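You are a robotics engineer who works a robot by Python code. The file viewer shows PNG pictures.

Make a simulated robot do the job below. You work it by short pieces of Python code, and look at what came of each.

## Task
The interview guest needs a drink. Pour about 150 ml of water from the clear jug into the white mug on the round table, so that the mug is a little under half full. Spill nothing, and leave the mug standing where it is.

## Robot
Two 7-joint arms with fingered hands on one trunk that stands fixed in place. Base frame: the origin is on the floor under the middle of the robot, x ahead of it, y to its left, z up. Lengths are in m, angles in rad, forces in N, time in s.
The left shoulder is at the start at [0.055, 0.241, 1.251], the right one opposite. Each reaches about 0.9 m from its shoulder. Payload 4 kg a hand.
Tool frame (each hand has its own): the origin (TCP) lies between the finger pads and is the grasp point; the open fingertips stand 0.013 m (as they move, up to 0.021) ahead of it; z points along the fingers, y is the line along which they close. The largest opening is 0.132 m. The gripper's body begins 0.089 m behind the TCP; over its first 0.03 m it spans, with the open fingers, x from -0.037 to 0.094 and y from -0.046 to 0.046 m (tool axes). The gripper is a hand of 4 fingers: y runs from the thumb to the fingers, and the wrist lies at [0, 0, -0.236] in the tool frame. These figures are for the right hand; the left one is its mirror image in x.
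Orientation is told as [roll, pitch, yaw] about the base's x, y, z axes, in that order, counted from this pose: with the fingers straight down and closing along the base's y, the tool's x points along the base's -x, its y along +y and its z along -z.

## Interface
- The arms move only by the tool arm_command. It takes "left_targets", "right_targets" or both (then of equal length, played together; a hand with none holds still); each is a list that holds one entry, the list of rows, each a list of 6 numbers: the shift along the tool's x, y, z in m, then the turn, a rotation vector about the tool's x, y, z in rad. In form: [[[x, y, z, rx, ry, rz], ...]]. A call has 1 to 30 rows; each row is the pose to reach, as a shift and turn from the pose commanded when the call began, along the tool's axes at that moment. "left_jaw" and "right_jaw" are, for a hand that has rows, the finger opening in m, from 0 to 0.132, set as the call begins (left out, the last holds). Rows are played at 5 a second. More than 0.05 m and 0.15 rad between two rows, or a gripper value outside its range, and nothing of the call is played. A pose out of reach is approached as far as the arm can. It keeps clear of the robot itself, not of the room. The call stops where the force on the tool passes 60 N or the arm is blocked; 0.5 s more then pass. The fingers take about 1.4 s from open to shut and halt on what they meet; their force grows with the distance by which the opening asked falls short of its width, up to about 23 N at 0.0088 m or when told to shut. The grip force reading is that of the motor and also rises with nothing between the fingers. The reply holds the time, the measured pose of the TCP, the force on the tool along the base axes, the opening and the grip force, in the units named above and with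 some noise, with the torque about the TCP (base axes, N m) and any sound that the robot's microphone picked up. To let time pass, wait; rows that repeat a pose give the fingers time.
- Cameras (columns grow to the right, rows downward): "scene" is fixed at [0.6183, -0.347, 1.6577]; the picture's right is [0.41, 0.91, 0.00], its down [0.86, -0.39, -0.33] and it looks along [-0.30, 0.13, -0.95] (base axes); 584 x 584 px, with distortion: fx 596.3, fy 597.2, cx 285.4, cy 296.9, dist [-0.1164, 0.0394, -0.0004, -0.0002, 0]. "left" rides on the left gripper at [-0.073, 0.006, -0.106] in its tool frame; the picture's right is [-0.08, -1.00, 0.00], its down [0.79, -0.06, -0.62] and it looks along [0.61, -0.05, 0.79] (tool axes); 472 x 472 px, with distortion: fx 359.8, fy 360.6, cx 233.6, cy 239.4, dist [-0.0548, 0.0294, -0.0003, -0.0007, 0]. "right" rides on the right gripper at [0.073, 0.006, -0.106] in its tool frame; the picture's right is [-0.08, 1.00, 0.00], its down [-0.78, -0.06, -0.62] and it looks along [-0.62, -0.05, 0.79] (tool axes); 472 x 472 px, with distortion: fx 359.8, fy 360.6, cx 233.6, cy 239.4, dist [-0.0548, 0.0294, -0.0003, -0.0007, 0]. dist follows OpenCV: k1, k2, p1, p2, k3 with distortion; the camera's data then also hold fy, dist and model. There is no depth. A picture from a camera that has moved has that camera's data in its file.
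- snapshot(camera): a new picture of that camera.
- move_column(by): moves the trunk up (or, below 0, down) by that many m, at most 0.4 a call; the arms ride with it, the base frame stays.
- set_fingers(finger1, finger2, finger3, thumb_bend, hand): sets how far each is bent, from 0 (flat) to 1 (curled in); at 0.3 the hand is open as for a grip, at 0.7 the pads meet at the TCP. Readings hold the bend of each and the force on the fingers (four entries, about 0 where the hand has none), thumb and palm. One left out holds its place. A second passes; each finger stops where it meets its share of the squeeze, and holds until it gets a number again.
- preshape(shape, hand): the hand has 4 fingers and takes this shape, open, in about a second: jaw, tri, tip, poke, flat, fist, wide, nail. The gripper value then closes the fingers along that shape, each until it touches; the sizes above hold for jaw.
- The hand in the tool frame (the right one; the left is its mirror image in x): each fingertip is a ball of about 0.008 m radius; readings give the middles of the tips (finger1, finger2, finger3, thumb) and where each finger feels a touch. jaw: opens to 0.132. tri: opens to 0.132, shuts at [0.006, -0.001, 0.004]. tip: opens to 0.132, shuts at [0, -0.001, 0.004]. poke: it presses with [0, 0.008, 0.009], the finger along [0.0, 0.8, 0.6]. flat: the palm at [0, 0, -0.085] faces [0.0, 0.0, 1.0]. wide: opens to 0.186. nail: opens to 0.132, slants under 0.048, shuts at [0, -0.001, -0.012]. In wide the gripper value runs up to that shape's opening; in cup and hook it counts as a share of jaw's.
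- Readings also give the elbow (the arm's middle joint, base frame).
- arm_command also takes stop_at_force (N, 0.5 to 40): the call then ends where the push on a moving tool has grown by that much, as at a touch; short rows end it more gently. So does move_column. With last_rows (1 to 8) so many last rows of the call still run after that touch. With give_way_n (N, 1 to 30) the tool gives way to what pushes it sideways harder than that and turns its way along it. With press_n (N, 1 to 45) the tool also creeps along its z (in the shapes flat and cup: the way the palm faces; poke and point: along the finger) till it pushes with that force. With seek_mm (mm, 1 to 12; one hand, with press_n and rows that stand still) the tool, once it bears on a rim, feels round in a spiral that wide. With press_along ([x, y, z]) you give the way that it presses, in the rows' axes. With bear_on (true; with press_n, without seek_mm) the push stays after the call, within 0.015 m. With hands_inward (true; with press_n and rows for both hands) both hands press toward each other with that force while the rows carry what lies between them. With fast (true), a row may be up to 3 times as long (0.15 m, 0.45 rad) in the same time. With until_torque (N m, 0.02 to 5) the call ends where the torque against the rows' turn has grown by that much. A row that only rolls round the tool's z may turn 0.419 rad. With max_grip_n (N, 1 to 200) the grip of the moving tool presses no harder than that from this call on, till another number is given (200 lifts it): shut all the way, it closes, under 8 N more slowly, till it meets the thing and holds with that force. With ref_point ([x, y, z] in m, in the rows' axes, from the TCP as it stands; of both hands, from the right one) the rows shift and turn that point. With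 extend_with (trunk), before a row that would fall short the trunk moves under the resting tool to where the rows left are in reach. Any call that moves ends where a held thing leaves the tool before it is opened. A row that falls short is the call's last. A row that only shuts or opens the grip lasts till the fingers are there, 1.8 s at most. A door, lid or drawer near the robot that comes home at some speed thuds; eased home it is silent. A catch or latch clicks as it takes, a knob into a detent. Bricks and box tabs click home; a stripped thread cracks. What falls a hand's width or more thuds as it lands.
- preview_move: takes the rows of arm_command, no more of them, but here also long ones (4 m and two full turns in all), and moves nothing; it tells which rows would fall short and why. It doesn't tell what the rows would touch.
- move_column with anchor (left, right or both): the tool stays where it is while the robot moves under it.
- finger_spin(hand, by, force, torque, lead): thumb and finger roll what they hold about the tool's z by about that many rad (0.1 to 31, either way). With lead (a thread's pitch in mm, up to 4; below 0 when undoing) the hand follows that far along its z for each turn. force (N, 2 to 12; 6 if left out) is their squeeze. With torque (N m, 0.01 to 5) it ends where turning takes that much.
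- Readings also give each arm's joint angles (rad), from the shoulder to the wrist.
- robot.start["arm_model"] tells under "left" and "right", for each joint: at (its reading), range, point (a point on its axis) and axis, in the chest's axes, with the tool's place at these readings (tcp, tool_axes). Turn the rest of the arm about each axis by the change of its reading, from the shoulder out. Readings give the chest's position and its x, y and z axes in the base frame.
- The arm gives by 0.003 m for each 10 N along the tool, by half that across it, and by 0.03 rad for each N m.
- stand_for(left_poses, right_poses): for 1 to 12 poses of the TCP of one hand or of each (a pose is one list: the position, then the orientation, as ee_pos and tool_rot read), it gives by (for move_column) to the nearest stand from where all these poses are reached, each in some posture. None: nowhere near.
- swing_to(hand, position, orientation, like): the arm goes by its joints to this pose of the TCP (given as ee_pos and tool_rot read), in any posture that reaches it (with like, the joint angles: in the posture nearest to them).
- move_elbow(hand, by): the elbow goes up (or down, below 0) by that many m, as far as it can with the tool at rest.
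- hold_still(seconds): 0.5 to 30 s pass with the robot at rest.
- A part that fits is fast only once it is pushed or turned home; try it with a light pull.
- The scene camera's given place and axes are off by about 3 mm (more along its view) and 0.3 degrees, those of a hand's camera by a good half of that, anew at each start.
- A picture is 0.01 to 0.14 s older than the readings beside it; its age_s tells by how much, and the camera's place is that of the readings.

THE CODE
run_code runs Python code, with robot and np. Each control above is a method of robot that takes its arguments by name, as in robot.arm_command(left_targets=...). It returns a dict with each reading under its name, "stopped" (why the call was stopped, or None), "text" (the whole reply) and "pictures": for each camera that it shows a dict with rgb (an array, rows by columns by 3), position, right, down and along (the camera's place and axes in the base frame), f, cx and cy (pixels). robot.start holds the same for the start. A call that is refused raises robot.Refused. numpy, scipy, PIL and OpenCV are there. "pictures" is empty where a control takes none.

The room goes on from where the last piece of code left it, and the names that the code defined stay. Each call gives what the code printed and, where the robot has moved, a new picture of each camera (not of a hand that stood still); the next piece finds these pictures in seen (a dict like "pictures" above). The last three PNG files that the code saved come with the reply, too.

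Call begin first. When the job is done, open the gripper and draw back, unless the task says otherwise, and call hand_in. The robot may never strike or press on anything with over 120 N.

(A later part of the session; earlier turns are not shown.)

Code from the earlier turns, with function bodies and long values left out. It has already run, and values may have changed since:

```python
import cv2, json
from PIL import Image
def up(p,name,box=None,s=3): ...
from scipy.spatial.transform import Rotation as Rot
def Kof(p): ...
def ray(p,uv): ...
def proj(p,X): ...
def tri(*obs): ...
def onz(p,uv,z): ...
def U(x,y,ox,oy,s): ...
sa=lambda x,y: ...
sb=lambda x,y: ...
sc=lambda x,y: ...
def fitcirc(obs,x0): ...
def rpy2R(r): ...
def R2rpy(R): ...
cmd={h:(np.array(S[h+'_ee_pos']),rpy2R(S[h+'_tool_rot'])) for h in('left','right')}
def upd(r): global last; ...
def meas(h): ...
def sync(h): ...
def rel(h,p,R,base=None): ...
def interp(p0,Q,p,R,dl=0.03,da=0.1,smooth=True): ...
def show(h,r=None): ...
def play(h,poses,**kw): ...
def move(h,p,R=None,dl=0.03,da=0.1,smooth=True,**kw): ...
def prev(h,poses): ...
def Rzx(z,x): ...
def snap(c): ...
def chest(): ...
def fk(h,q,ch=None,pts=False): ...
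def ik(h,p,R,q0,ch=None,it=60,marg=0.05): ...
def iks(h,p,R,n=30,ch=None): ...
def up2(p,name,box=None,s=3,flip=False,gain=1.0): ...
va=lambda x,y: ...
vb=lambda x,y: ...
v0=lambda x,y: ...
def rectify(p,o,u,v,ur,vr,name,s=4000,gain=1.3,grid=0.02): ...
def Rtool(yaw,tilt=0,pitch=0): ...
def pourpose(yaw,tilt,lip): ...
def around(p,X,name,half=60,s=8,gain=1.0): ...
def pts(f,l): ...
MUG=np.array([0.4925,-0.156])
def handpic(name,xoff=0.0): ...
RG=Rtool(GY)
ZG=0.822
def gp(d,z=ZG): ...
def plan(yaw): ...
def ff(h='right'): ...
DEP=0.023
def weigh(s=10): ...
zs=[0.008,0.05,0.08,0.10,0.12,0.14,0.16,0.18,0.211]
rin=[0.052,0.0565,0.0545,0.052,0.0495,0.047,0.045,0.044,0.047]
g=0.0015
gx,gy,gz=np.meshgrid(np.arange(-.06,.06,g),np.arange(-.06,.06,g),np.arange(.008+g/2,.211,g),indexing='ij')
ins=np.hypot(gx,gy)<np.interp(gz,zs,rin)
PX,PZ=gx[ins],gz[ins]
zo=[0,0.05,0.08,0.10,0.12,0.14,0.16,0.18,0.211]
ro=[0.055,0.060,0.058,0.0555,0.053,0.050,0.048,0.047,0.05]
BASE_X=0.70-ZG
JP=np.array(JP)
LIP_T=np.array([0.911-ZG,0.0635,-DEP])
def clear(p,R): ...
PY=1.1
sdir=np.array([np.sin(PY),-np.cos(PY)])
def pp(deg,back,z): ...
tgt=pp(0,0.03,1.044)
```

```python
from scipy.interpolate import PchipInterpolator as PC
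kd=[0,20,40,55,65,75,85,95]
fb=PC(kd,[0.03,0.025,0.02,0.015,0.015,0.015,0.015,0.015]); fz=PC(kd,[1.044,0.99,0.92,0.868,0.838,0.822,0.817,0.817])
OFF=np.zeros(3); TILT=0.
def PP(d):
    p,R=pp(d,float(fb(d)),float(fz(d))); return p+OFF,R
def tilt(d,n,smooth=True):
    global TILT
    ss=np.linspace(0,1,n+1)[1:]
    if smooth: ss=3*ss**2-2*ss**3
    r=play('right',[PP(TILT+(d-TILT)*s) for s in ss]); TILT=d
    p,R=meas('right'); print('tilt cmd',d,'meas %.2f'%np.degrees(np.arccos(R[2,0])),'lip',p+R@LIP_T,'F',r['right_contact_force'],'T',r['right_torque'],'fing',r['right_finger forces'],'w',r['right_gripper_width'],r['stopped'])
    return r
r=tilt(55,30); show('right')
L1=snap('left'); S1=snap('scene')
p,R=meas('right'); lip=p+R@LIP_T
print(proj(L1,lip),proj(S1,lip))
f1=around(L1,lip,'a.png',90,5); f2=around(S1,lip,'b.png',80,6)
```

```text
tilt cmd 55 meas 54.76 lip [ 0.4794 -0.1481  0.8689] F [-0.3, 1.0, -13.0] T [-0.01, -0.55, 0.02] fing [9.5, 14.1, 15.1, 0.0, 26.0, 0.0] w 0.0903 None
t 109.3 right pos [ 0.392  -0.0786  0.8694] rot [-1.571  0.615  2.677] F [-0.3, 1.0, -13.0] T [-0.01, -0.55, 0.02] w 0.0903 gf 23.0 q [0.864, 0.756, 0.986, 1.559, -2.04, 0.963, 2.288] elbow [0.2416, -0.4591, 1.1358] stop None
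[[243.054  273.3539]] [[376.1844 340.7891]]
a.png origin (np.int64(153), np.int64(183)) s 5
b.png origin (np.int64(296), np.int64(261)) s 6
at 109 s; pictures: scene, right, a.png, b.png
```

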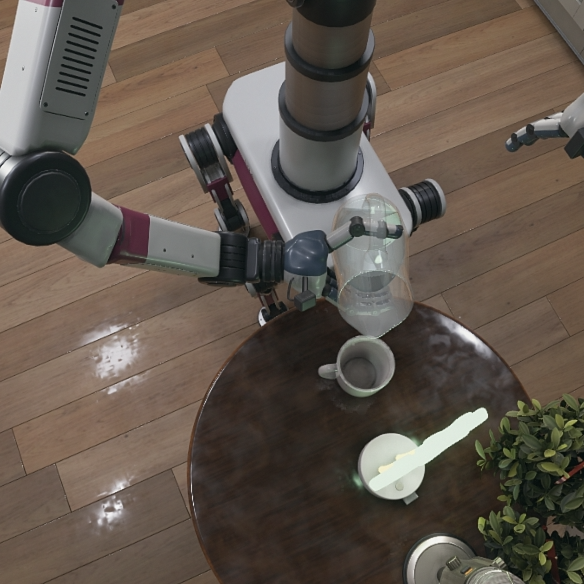

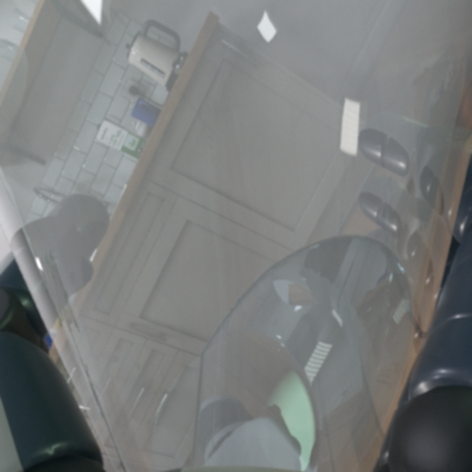

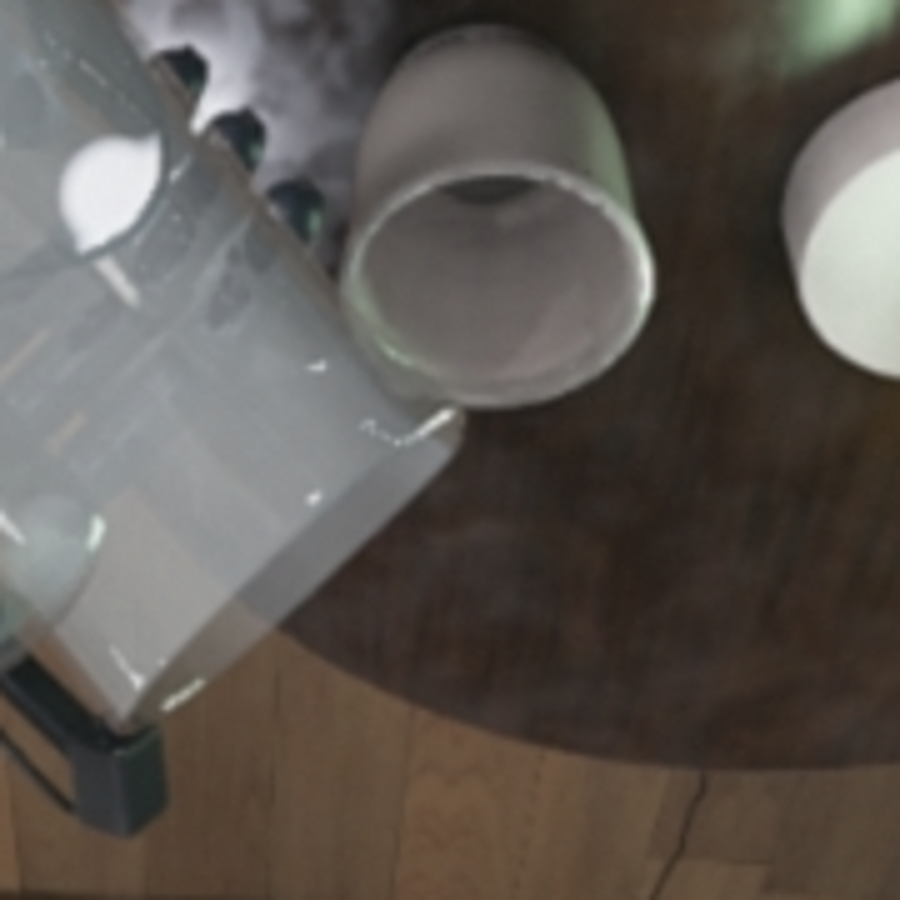

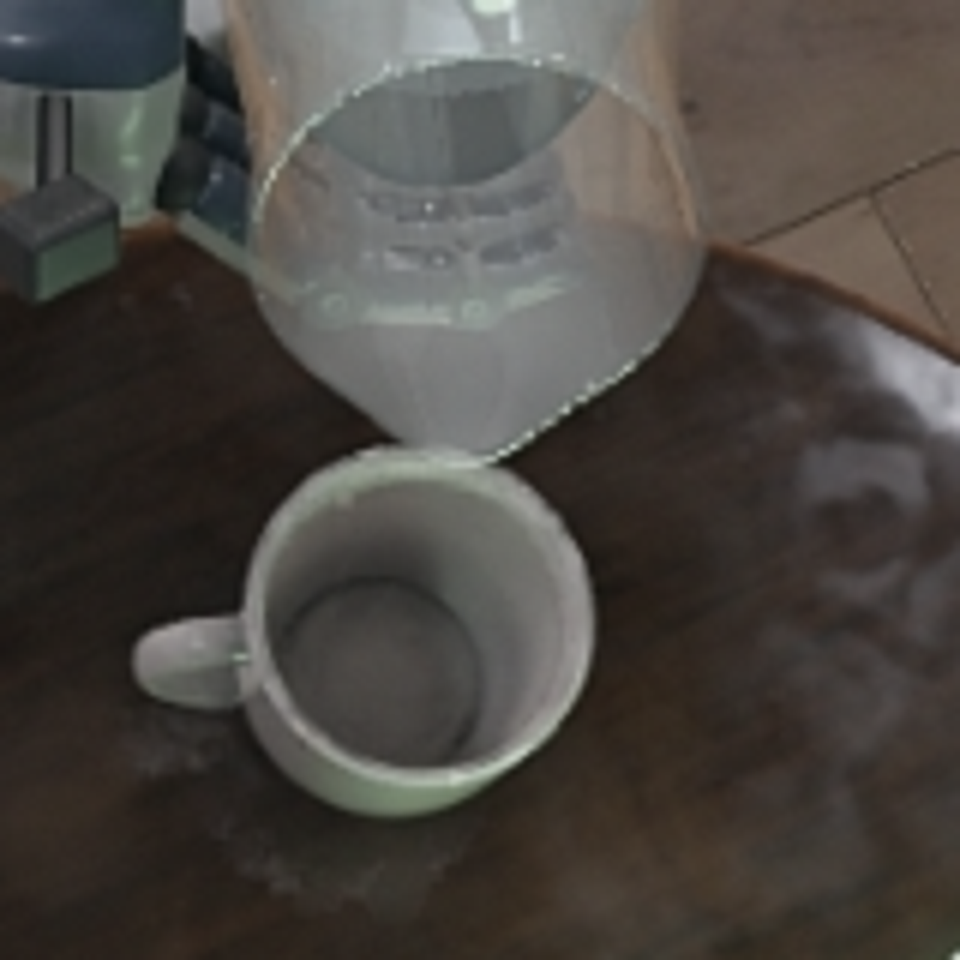

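```python
X,e=tri((L1,f1(463,415)),(S1,f2(465,468))); print(X,e,'tool',R.T@(X-p), 'vs',LIP_T)
print('mug rim now',fitcirc([(L1,pts(f1,[(500,160),(655,275),(495,409),(342,285),(615,200),(605,370)])),(S1,pts(f2,[(596,625),(245,625),(420,785),(545,505),(295,495),(545,742),(290,742)]))],[.49,-.157,.79,.043]))
W1=[weigh(10)]
move('left',[0.48,-0.01,1.01],rpy2R([0,0,1.45]))
L2=snap('left'); f1=around(L2,X,'a.png',90,5)
```

```text
[ 0.4776 -0.1469  0.858 ] [0.0047, 0.0047] tool [ 0.0809  0.0711 -0.0228] vs [ 0.089   0.0635 -0.023 ]
mug rim now (array([ 0.4923, -0.1587,  0.7918,  0.0438]), np.float64(0.003668988606789894))
t 119.3 meanF [0.08, 0.02, -12.33] T [-0.02, -0.57, 0.01] fing [9.6, 14.1, 15.2, 0.0, 26.0, 0.0] touch [[0.022, 0.0467, -0.0027], [-0.0017, 0.0492, -0.0013], [-0.0247, 0.0516, 0.0014], [-0.0012, -0.0517, -0.0263]] []
t 121.1 left pos [ 0.4802 -0.012   1.0092] rot [ 0.    -0.004  1.451] F [0.5, -0.4, -0.5] T [0.01, -0.02, 0.01] w 0.1317 gf 0.1 q [1.874, 0.077, 0.951, 1.592, 1.92, 1.004, 1.196] elbow [0.3831, 0.2445, 1.4097] stop None
a.png origin (np.int64(146), np.int64(157)) s 5
at 121 s; pictures: scene, left, a.png
```

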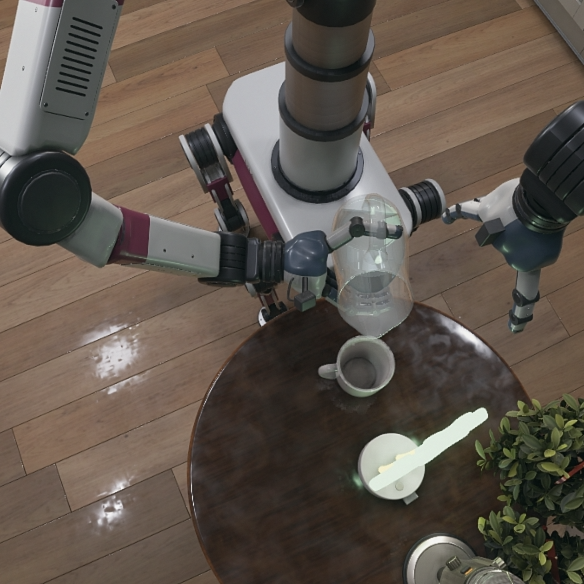

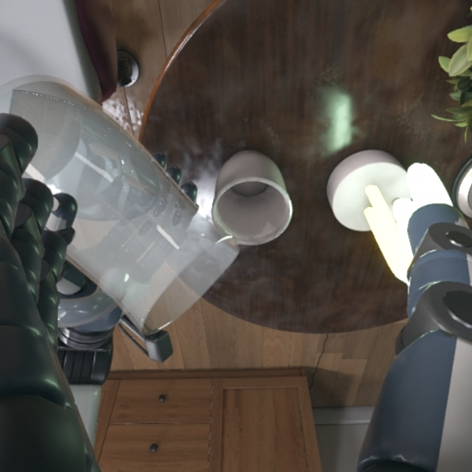

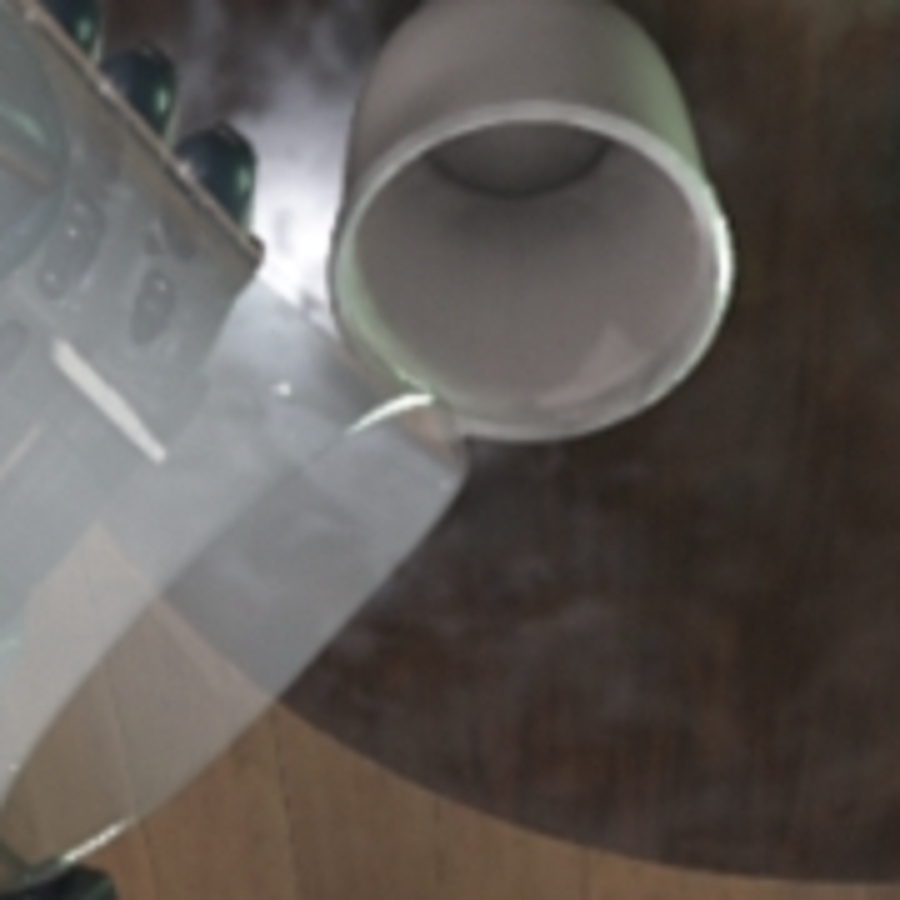

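```python
import time; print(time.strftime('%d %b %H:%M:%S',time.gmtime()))
r=tilt(65,14)
W1=[weigh(20),weigh(20)]
L3=snap('left'); S3=snap('scene')
p,R=meas('right'); lip=p+R@LIP_T
def mark(pic,Xs,name,c,half,s,gain=1.2,circles=()):
    cc=np.round(proj(pic,c)[0]).astype(int); box=(cc[0]-half,cc[1]-half,cc[0]+half,cc[1]+half)
    im=np.array(Image.fromarray(np.clip(pic['rgb']*gain,0,255).astype(np.uint8)).crop(box).resize((2*half*s,2*half*s),Image.BICUBIC))
    tp=lambda X:(proj(pic,X)-box[:2]+.5)*s-.5
    for q in (tp(np.array(Xs)) if len(Xs) else []): cv2.circle(im,tuple(int(v) for v in q),4,(255,0,0),-1)
    for (cx,cy,z,rr,col) in circles:
        a=np.linspace(0,2*np.pi,48)
        for q in tp(np.c_[cx+rr*np.cos(a),cy+rr*np.sin(a),a*0+z]): cv2.circle(im,tuple(int(v) for v in q),2,col,-1)
    Image.fromarray(im).save(name); return lambda x,y:U(x,y,box[0],box[1],s)
rimc=[(MUG[0],MUG[1],0.793,0.0436,(0,255,0))]
f1=mark(L3,[lip],'a.png',np.r_[MUG,0.80],80,6,circles=rimc); f2=mark(S3,[lip],'b.png',np.r_[MUG,0.80],70,7,circles=rimc)
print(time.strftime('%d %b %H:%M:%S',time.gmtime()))
```

```text
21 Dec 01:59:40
tilt cmd 65 meas 64.85 lip [ 0.4792 -0.1485  0.8384] F [-0.7, -0.2, -11.0] T [0.03, -0.6, -0.01] fing [9.8, 14.5, 15.6, 0.0, 25.9, 0.0] w 0.0903 None
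t 144.0 meanF [0.03, -0.04, -12.22] T [-0.01, -0.59, 0.01] fing [9.8, 14.5, 15.5, 0.0, 25.8, 0.1] touch [[0.0224, 0.0472, -0.0028], [-0.0014, 0.0498, -0.0014], [-0.0241, 0.0566, -0.024], [-0.001, -0.0522, -0.0258]] []
t 164.0 meanF [-0.01, -0.08, -12.24] T [-0.02, -0.6, 0.01] fing [9.7, 14.5, 15.7, 0.0, 25.9, 0.1] touch [[0.0214, 0.0477, -0.002], [-0.0018, 0.0498, -0.0011], [-0.0236, 0.0569, -0.0246], [-0.0009, -0.0515, -0.0261]] []
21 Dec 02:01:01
at 164 s; pictures: scene, right, a.png, b.png
```

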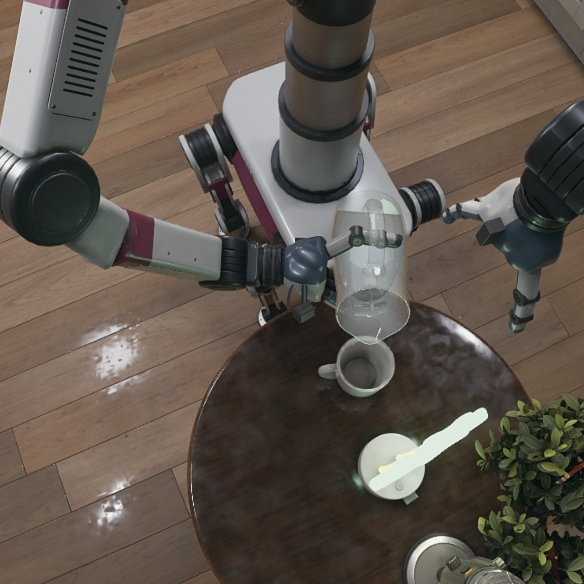

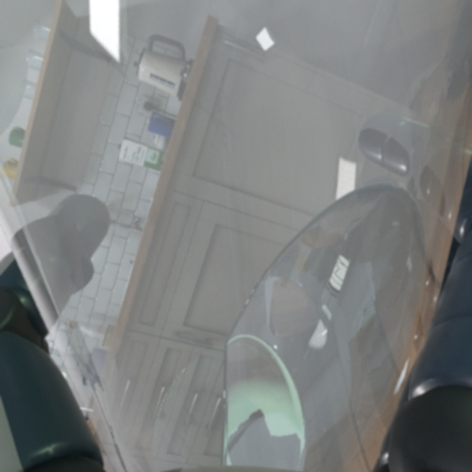

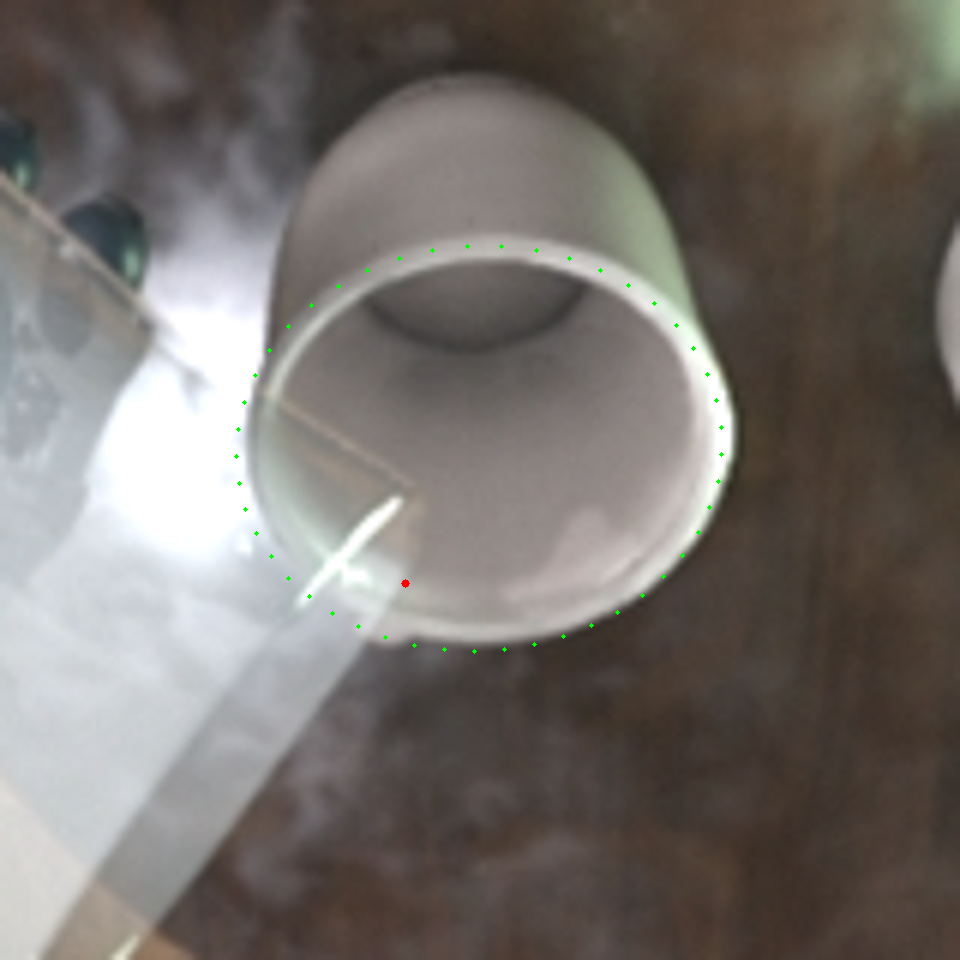

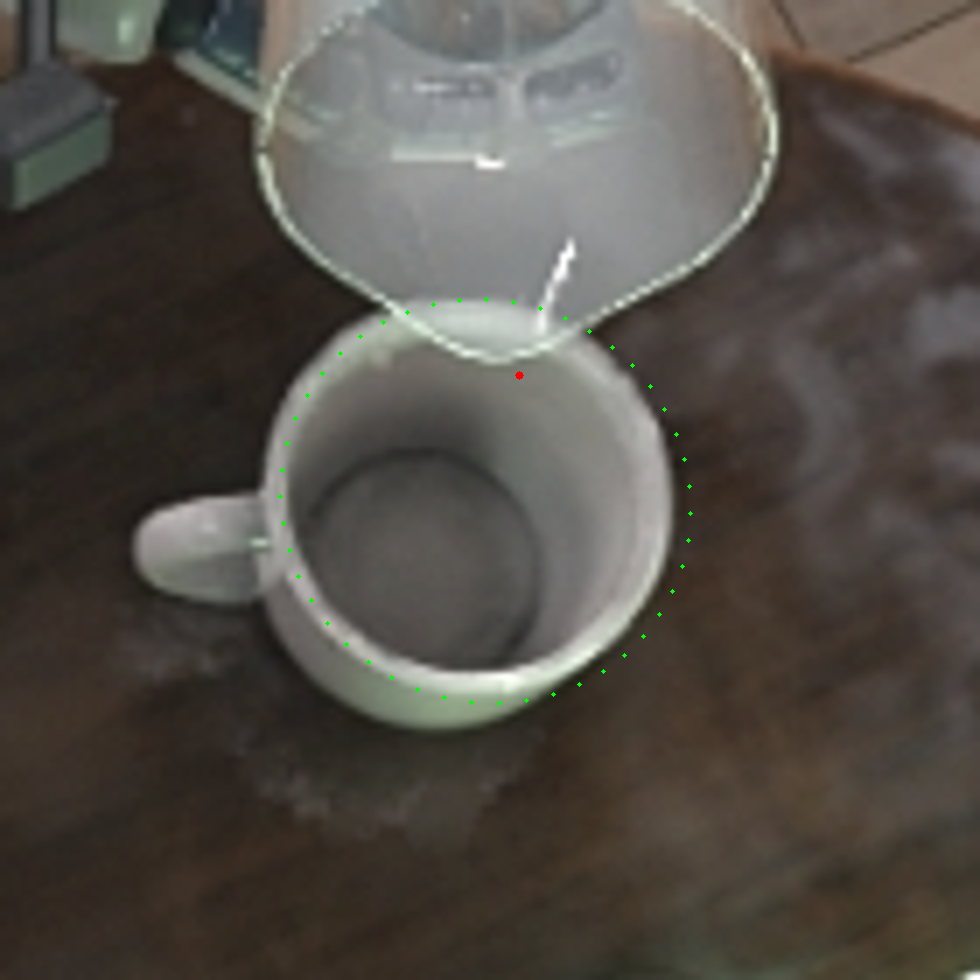

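```python
def shifted(pic,d):
    q=dict(pic); q['cx']=pic['cx']+d[0]; q['cy']=pic['cy']+d[1]; return q
Lc=shifted(L3,(12/6,-10/6)); Sc=shifted(S3,(-18/7,0))
X,e=tri((Lc,f1(420,505)),(Sc,f2(500,361))); print(X,e,'tool',R.T@(X-p),'rel mug',(X[:2]-MUG)@sdir,(X[:2]-MUG)@np.array([-sdir[1],sdir[0]]))
# overlay model rim and base on both
a=np.linspace(0,2*np.pi,40)
def ring(z,r): return np.c_[a*0+BASE_X+z,r*np.cos(a),-DEP+r*np.sin(a)]@R.T+p
Xs=np.vstack([ring(0.211,0.0495),ring(0,0.055),[lip]])
mark(Lc,Xs,'a.png',p,170,3); mark(Sc,Xs,'b.png',p,110,5)
```

```text
[ 0.4771 -0.1441  0.8264] [0.0028, 0.0028] tool [ 0.0804  0.0727 -0.0201] rel mug -0.01913805987989461 0.0035879447013220335
at 164 s; pictures: a.png, b.png
```

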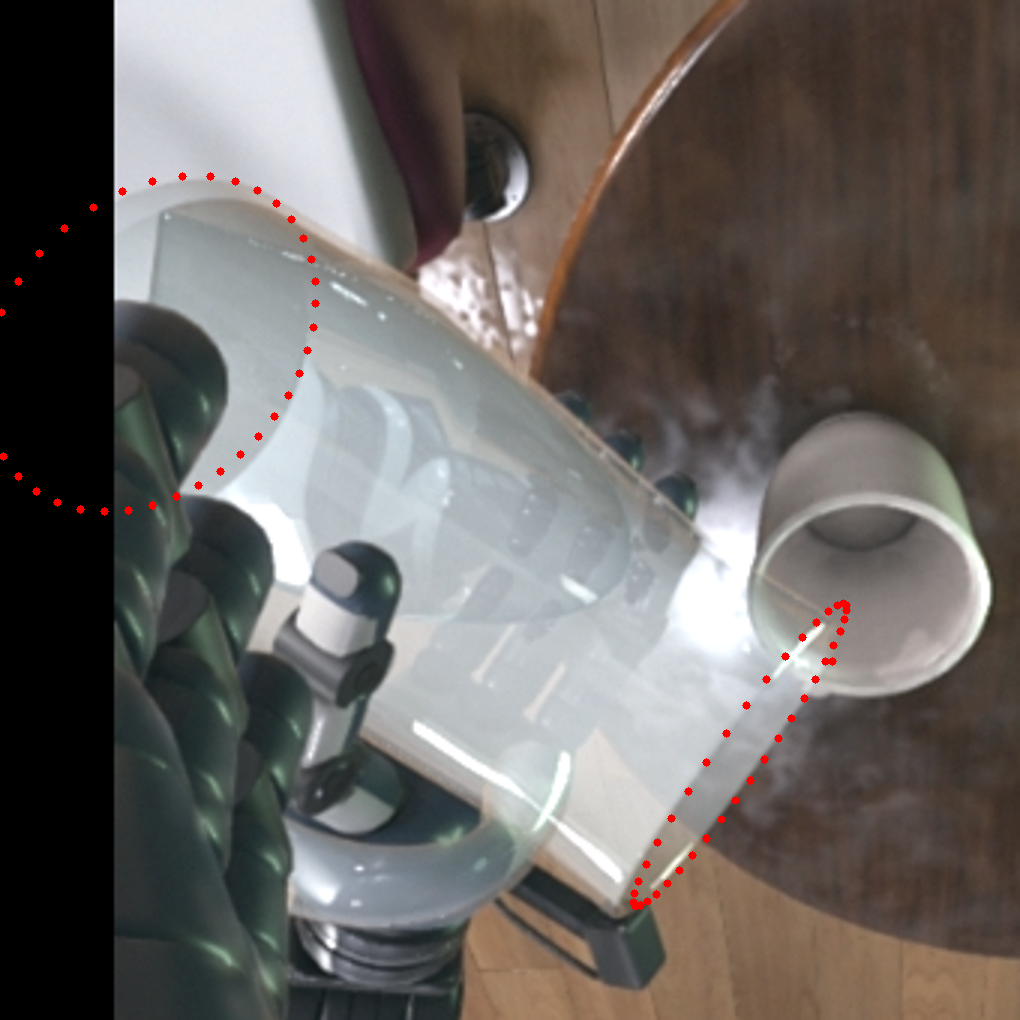

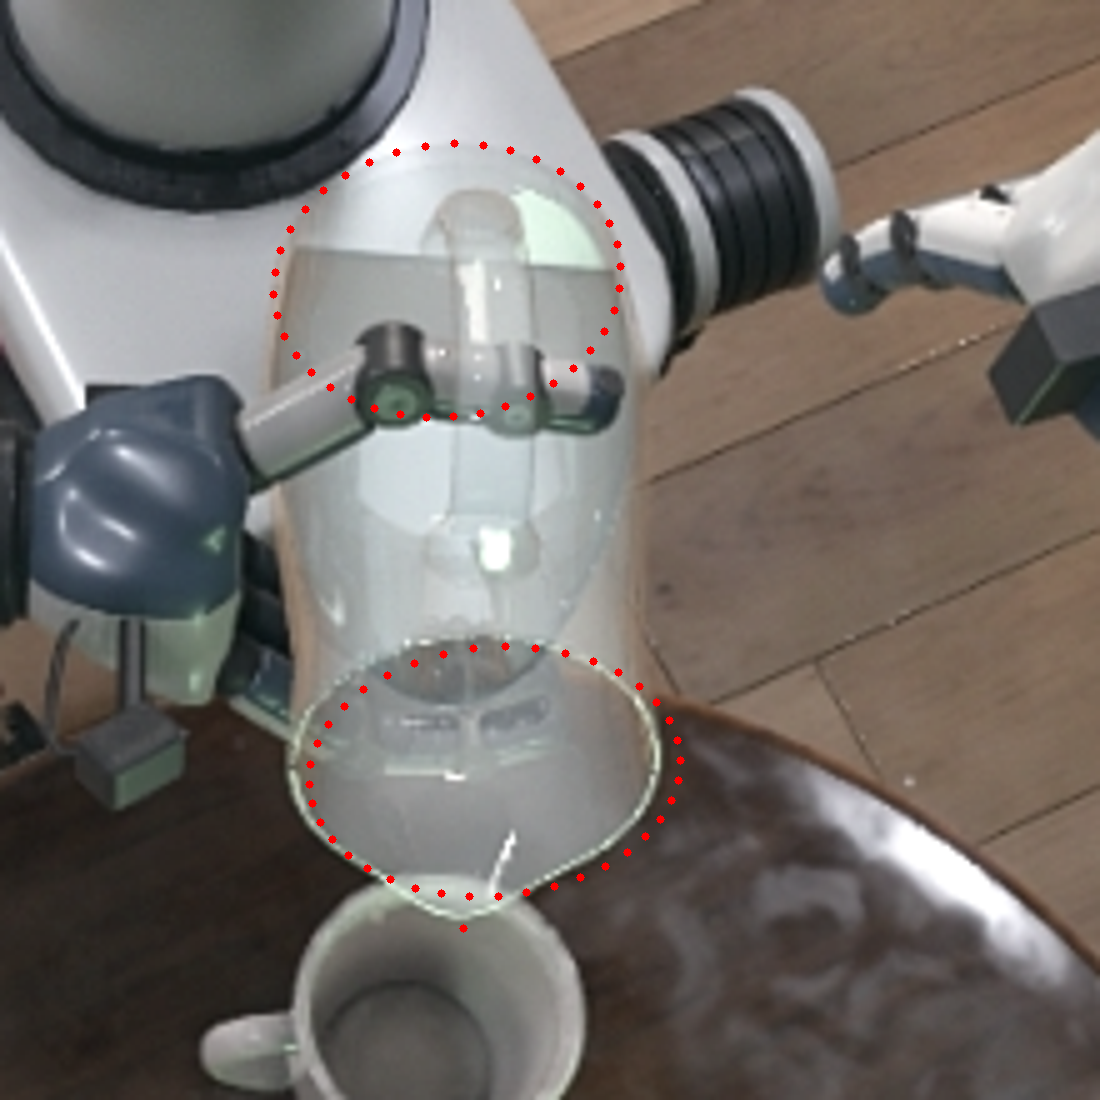

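```python
OFF=np.r_[0.005*sdir,0]
def look(n1='a.png',n2='b.png',circles=()):
    global Lp,Sp,f1,f2
    Lp=shifted(snap('left'),(2,-10/6)); Sp=shifted(snap('scene'),(-18/7,0))
    f1=mark(Lp,[],n1,np.r_[MUG,0.80],80,6,circles=circles); f2=mark(Sp,[],n2,np.r_[MUG,0.81],70,7)
r=tilt(70,12); weigh(2); look()
```

```text
tilt cmd 70 meas 69.83 lip [ 0.4834 -0.1521  0.8293] F [0.3, -0.5, -11.1] T [0.04, -0.61, 0.0] fing [9.7, 14.3, 16.0, 0.0, 25.7, 0.0] w 0.0903 None
t 168.6 meanF [0.0, -0.13, -12.5] T [0.01, -0.61, 0.03] fing [9.5, 14.4, 16.1, 0.0, 25.6, 0.1] touch [[0.0226, 0.0465, -0.002], [-0.0012, 0.0489, -0.0011], [-0.0249, 0.0576, -0.0241], [-0.0003, -0.0509, -0.026]] []
at 169 s; pictures: scene, right, a.png, b.png
```

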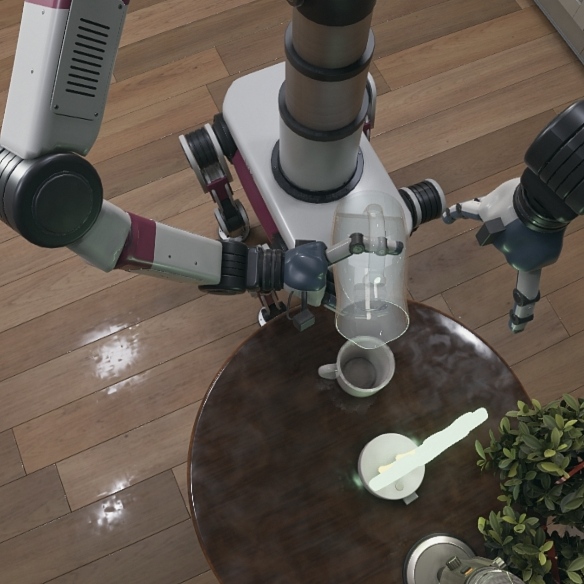

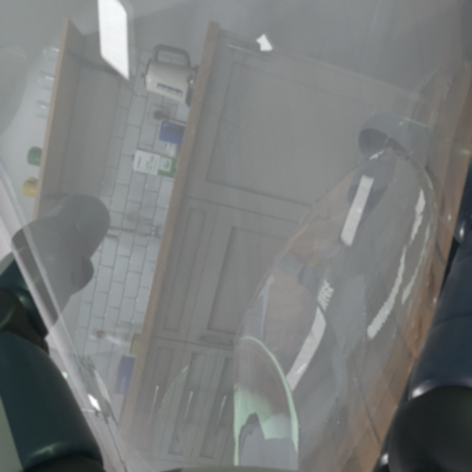

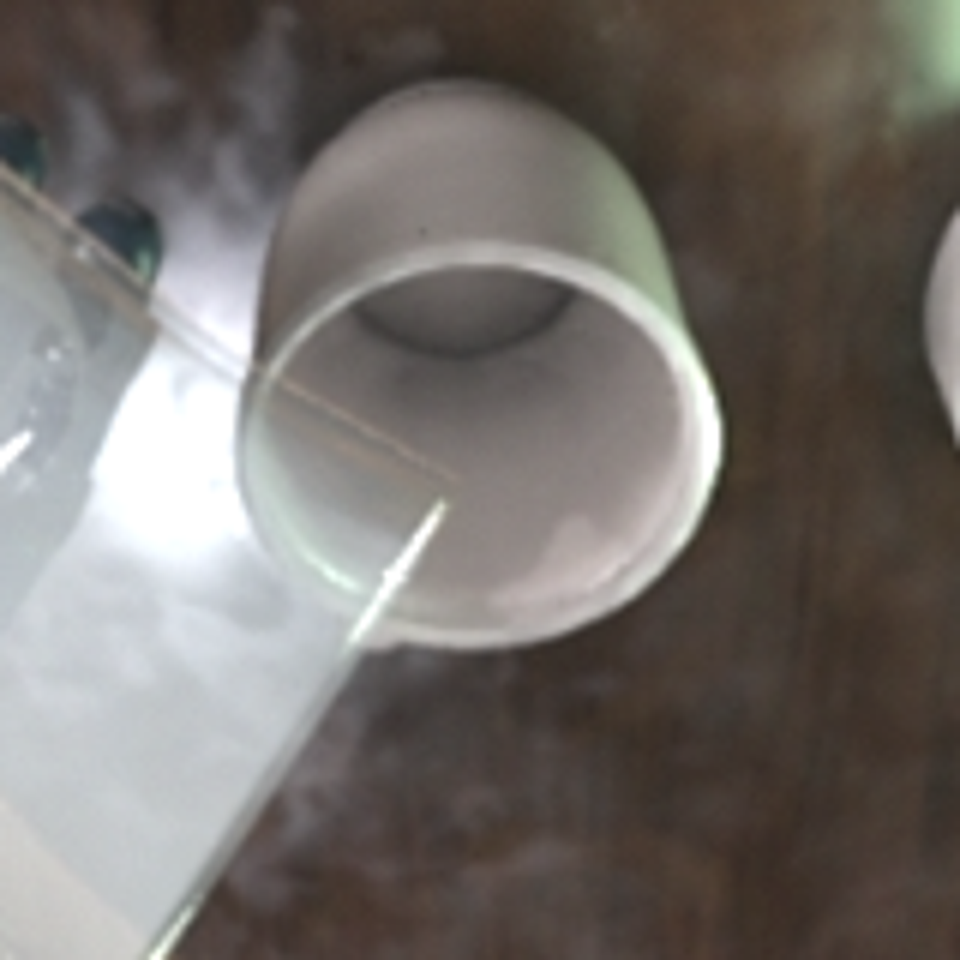

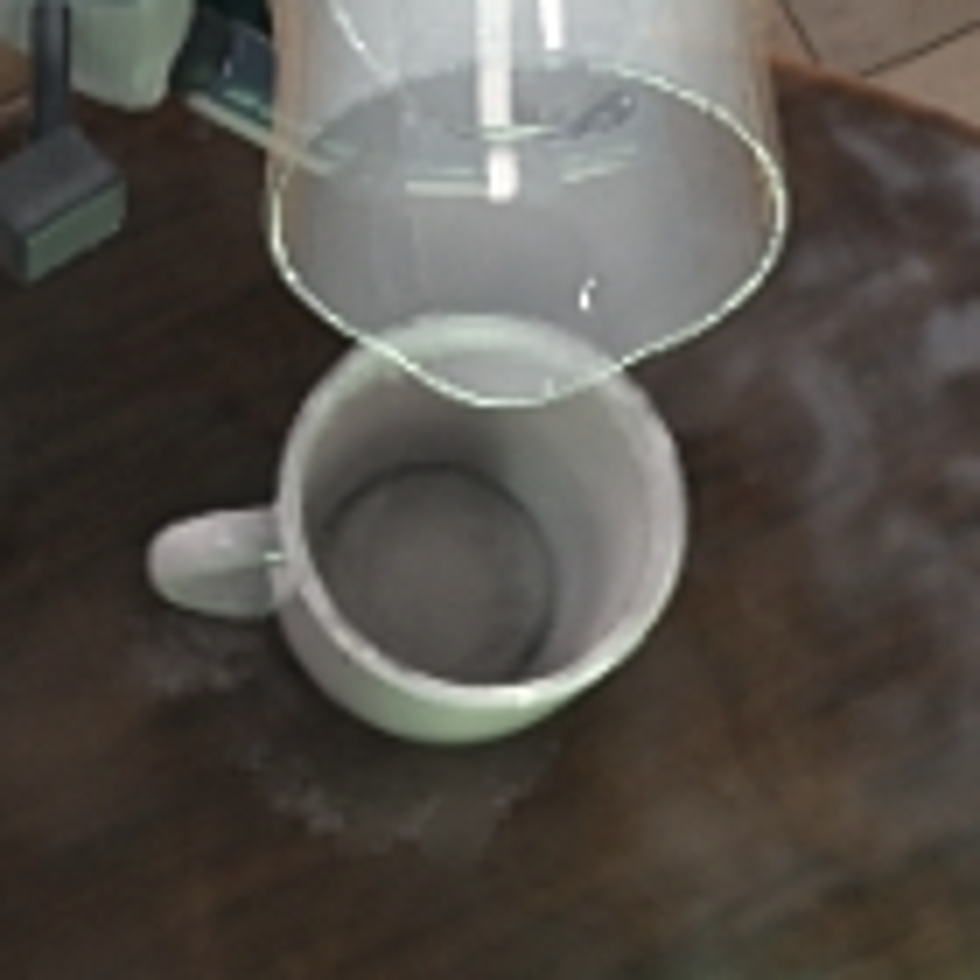

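```python
r=tilt(73,10); weigh(3); look()
```

```text
tilt cmd 73 meas 73.16 lip [ 0.4832 -0.1501  0.8234] F [0.1, 1.1, -11.4] T [0.0, -0.59, 0.03] fing [9.8, 14.5, 16.1, 0.1, 25.7, 0.0] w 0.0903 None
t 173.7 meanF [-0.04, 0.01, -12.1] T [0.03, -0.57, -0.02] fing [9.6, 14.5, 16.0, 0.0, 25.6, 0.0] touch [[0.022, 0.047, -0.002], [-0.0006, 0.049, -0.0011], [-0.0245, 0.0574, -0.0239], [-0.0019, -0.0529, -0.0268]] []
at 174 s; pictures: scene, right, a.png, b.png
```

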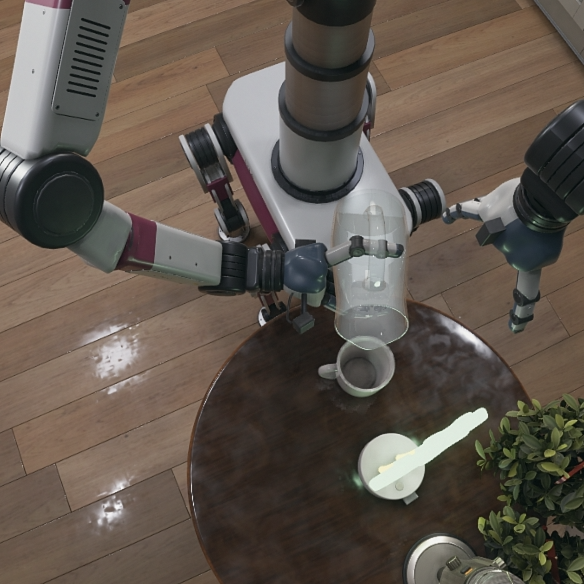

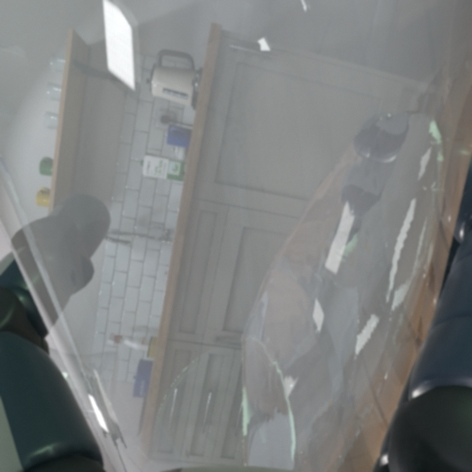

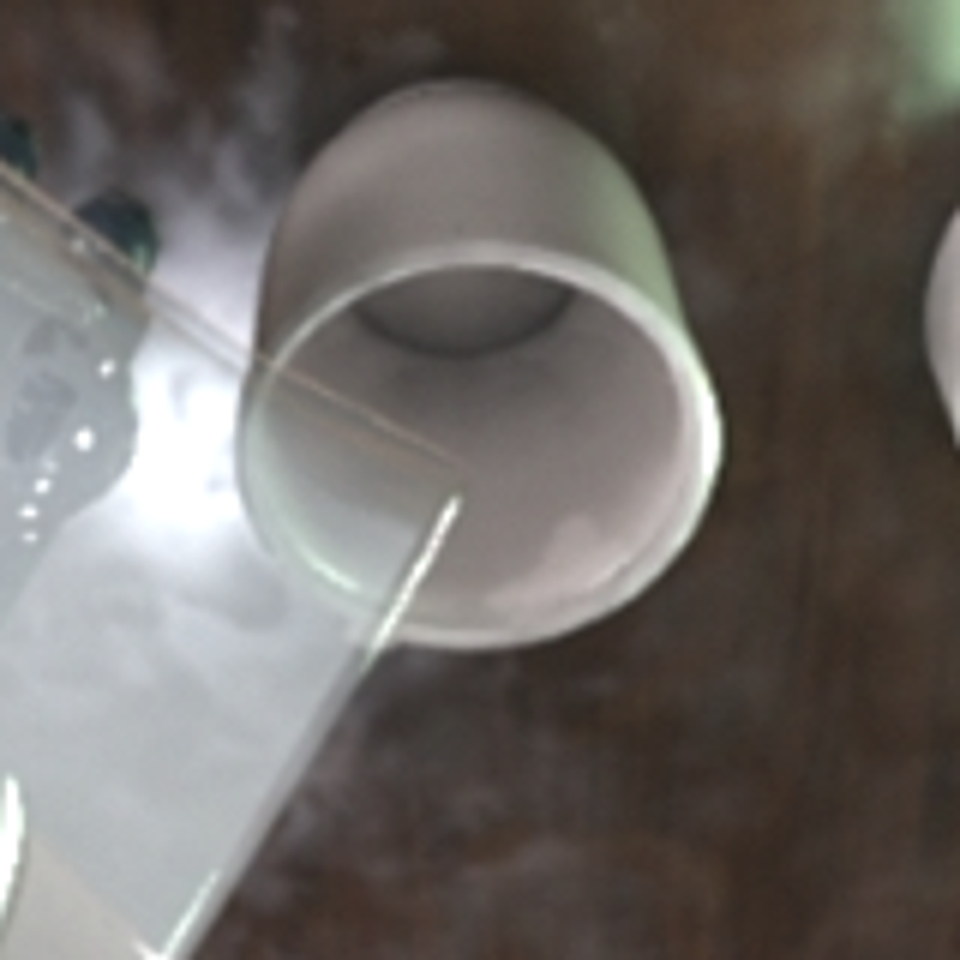

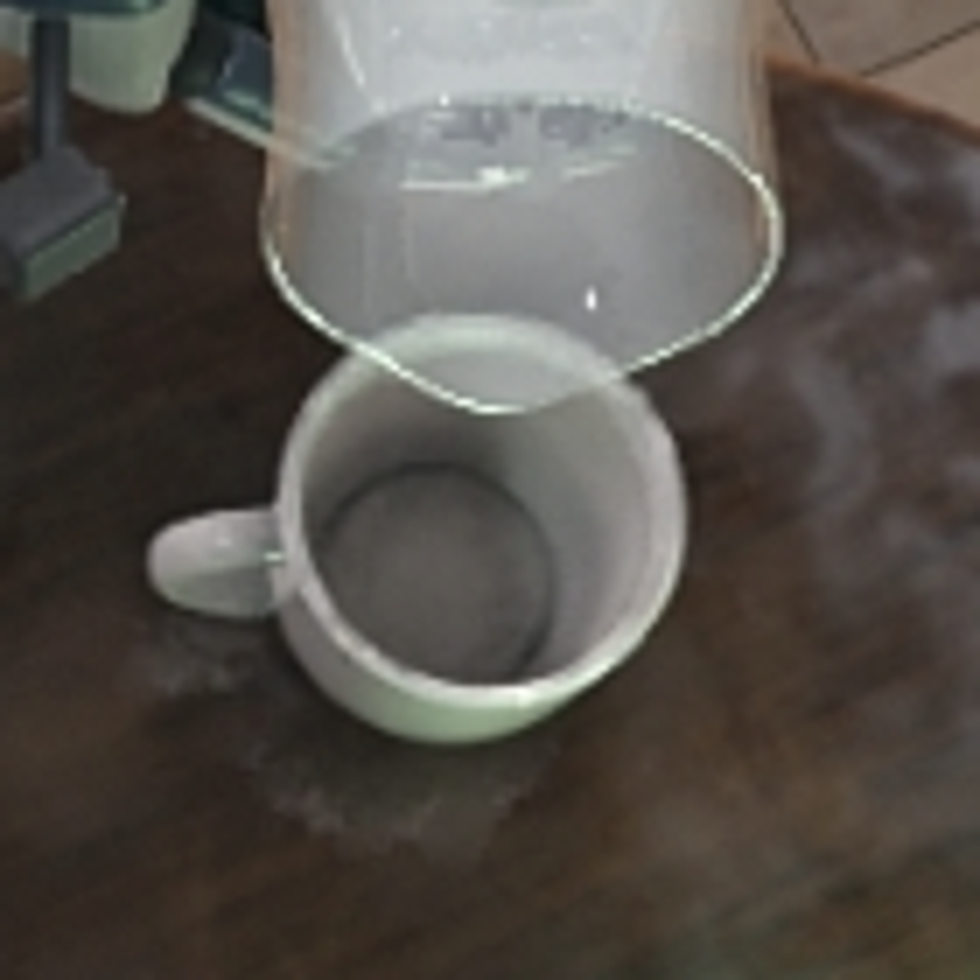

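```python
EMPTY=(Lp,Sp)
r=tilt(75.5,8); weigh(3); look()
```

```text
tilt cmd 75.5 meas 75.68 lip [ 0.4832 -0.1501  0.8215] F [-0.4, -0.6, -12.6] T [0.04, -0.58, -0.01] fing [9.7, 14.6, 16.2, 0.0, 25.5, 0.0] w 0.0901 None
t 178.6 meanF [-0.1, -0.03, -12.25] T [-0.03, -0.59, 0.02] fing [9.7, 14.6, 16.4, 0.0, 25.5, 0.1] touch [[0.0217, 0.048, -0.0015], [-0.001, 0.0491, -0.0003], [-0.0238, 0.0573, -0.0237], [-0.0009, -0.0517, -0.0261]] []
at 179 s; pictures: scene, a.png, b.png
```

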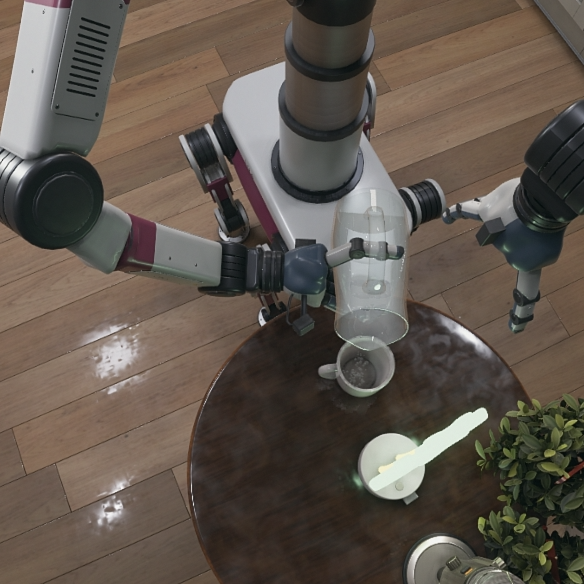

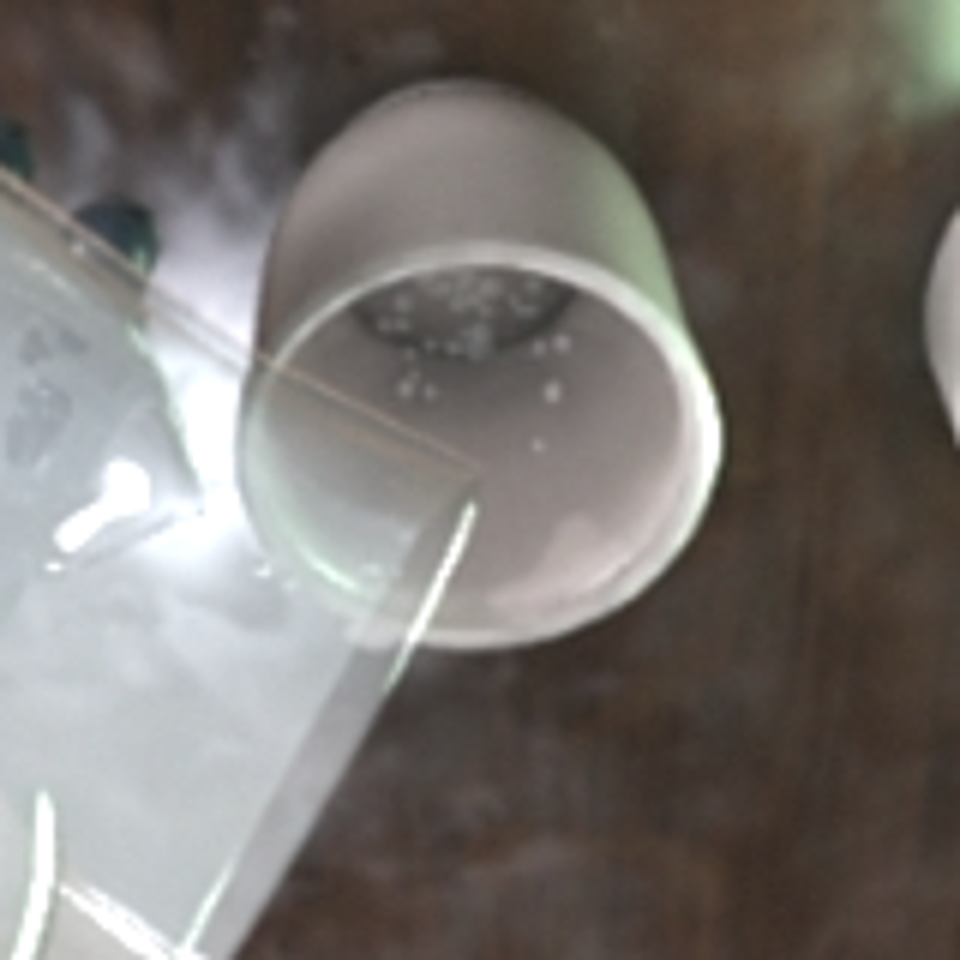

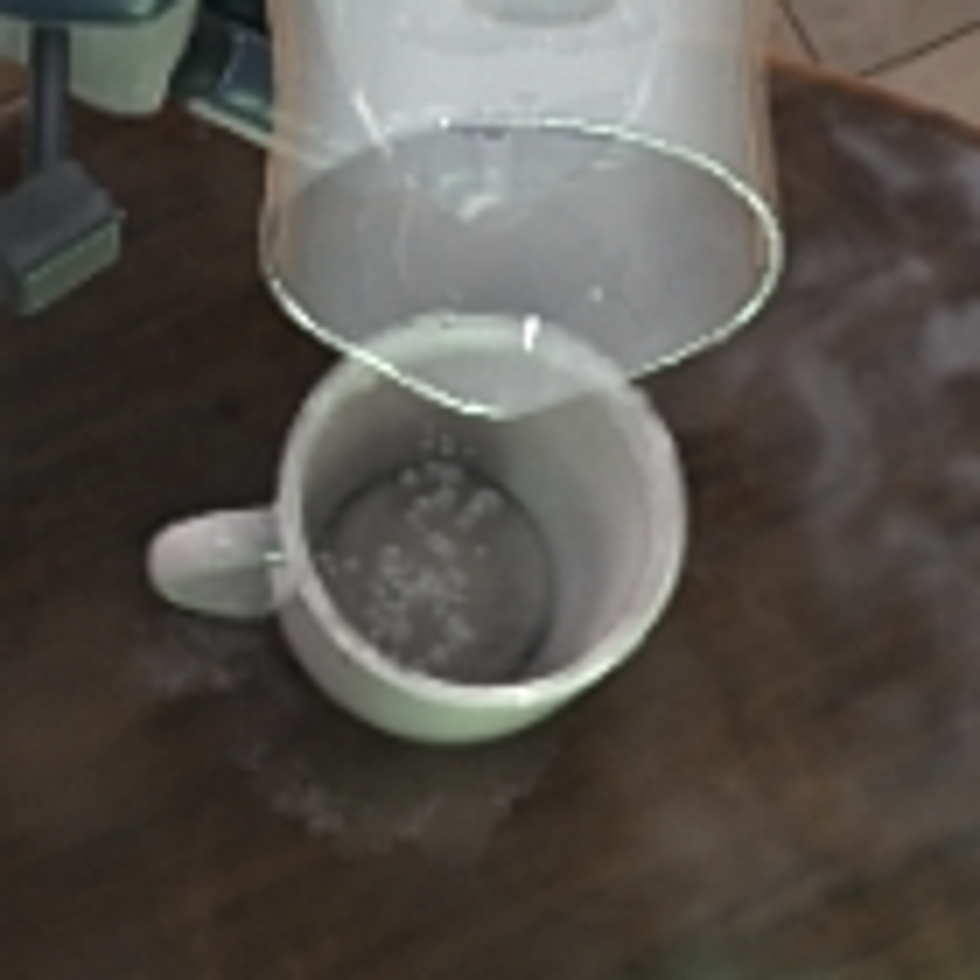

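```python
r=tilt(78.5,10); look('c.png','d.png'); weigh(4); w=weigh(10); print('poured',(12.21-w)/9.81*1000); look()
```

```text
tilt cmd 78.5 meas 78.48 lip [ 0.4831 -0.1501  0.8205] F [0.2, 1.7, -12.3] T [0.01, -0.59, -0.01] fing [9.7, 14.6, 16.3, 0.0, 25.6, 0.1] w 0.0901 None
t 186.0 meanF [0.02, -0.01, -11.84] T [0.03, -0.53, 0.01] fing [9.6, 14.5, 16.1, 0.1, 25.7, 0.1] touch [[0.0228, 0.0471, -0.0024], [-0.001, 0.048, -0.0012], [-0.0239, 0.0574, -0.0239], [-0.0011, -0.0522, -0.0266]] []
t 196.0 meanF [-0.06, 0.03, -11.52] T [0.03, -0.56, -0.01] fing [9.6, 14.5, 16.1, 0.0, 25.9, 0.0] touch [[0.0219, 0.0467, -0.0016], [-0.0013, 0.0487, 0.0001], [-0.0242, 0.057, -0.0237], [-0.0018, -0.0517, -0.0257]] []
poured 70.33639143730899
at 196 s; pictures: scene, right, d.png, a.png, b.png
```

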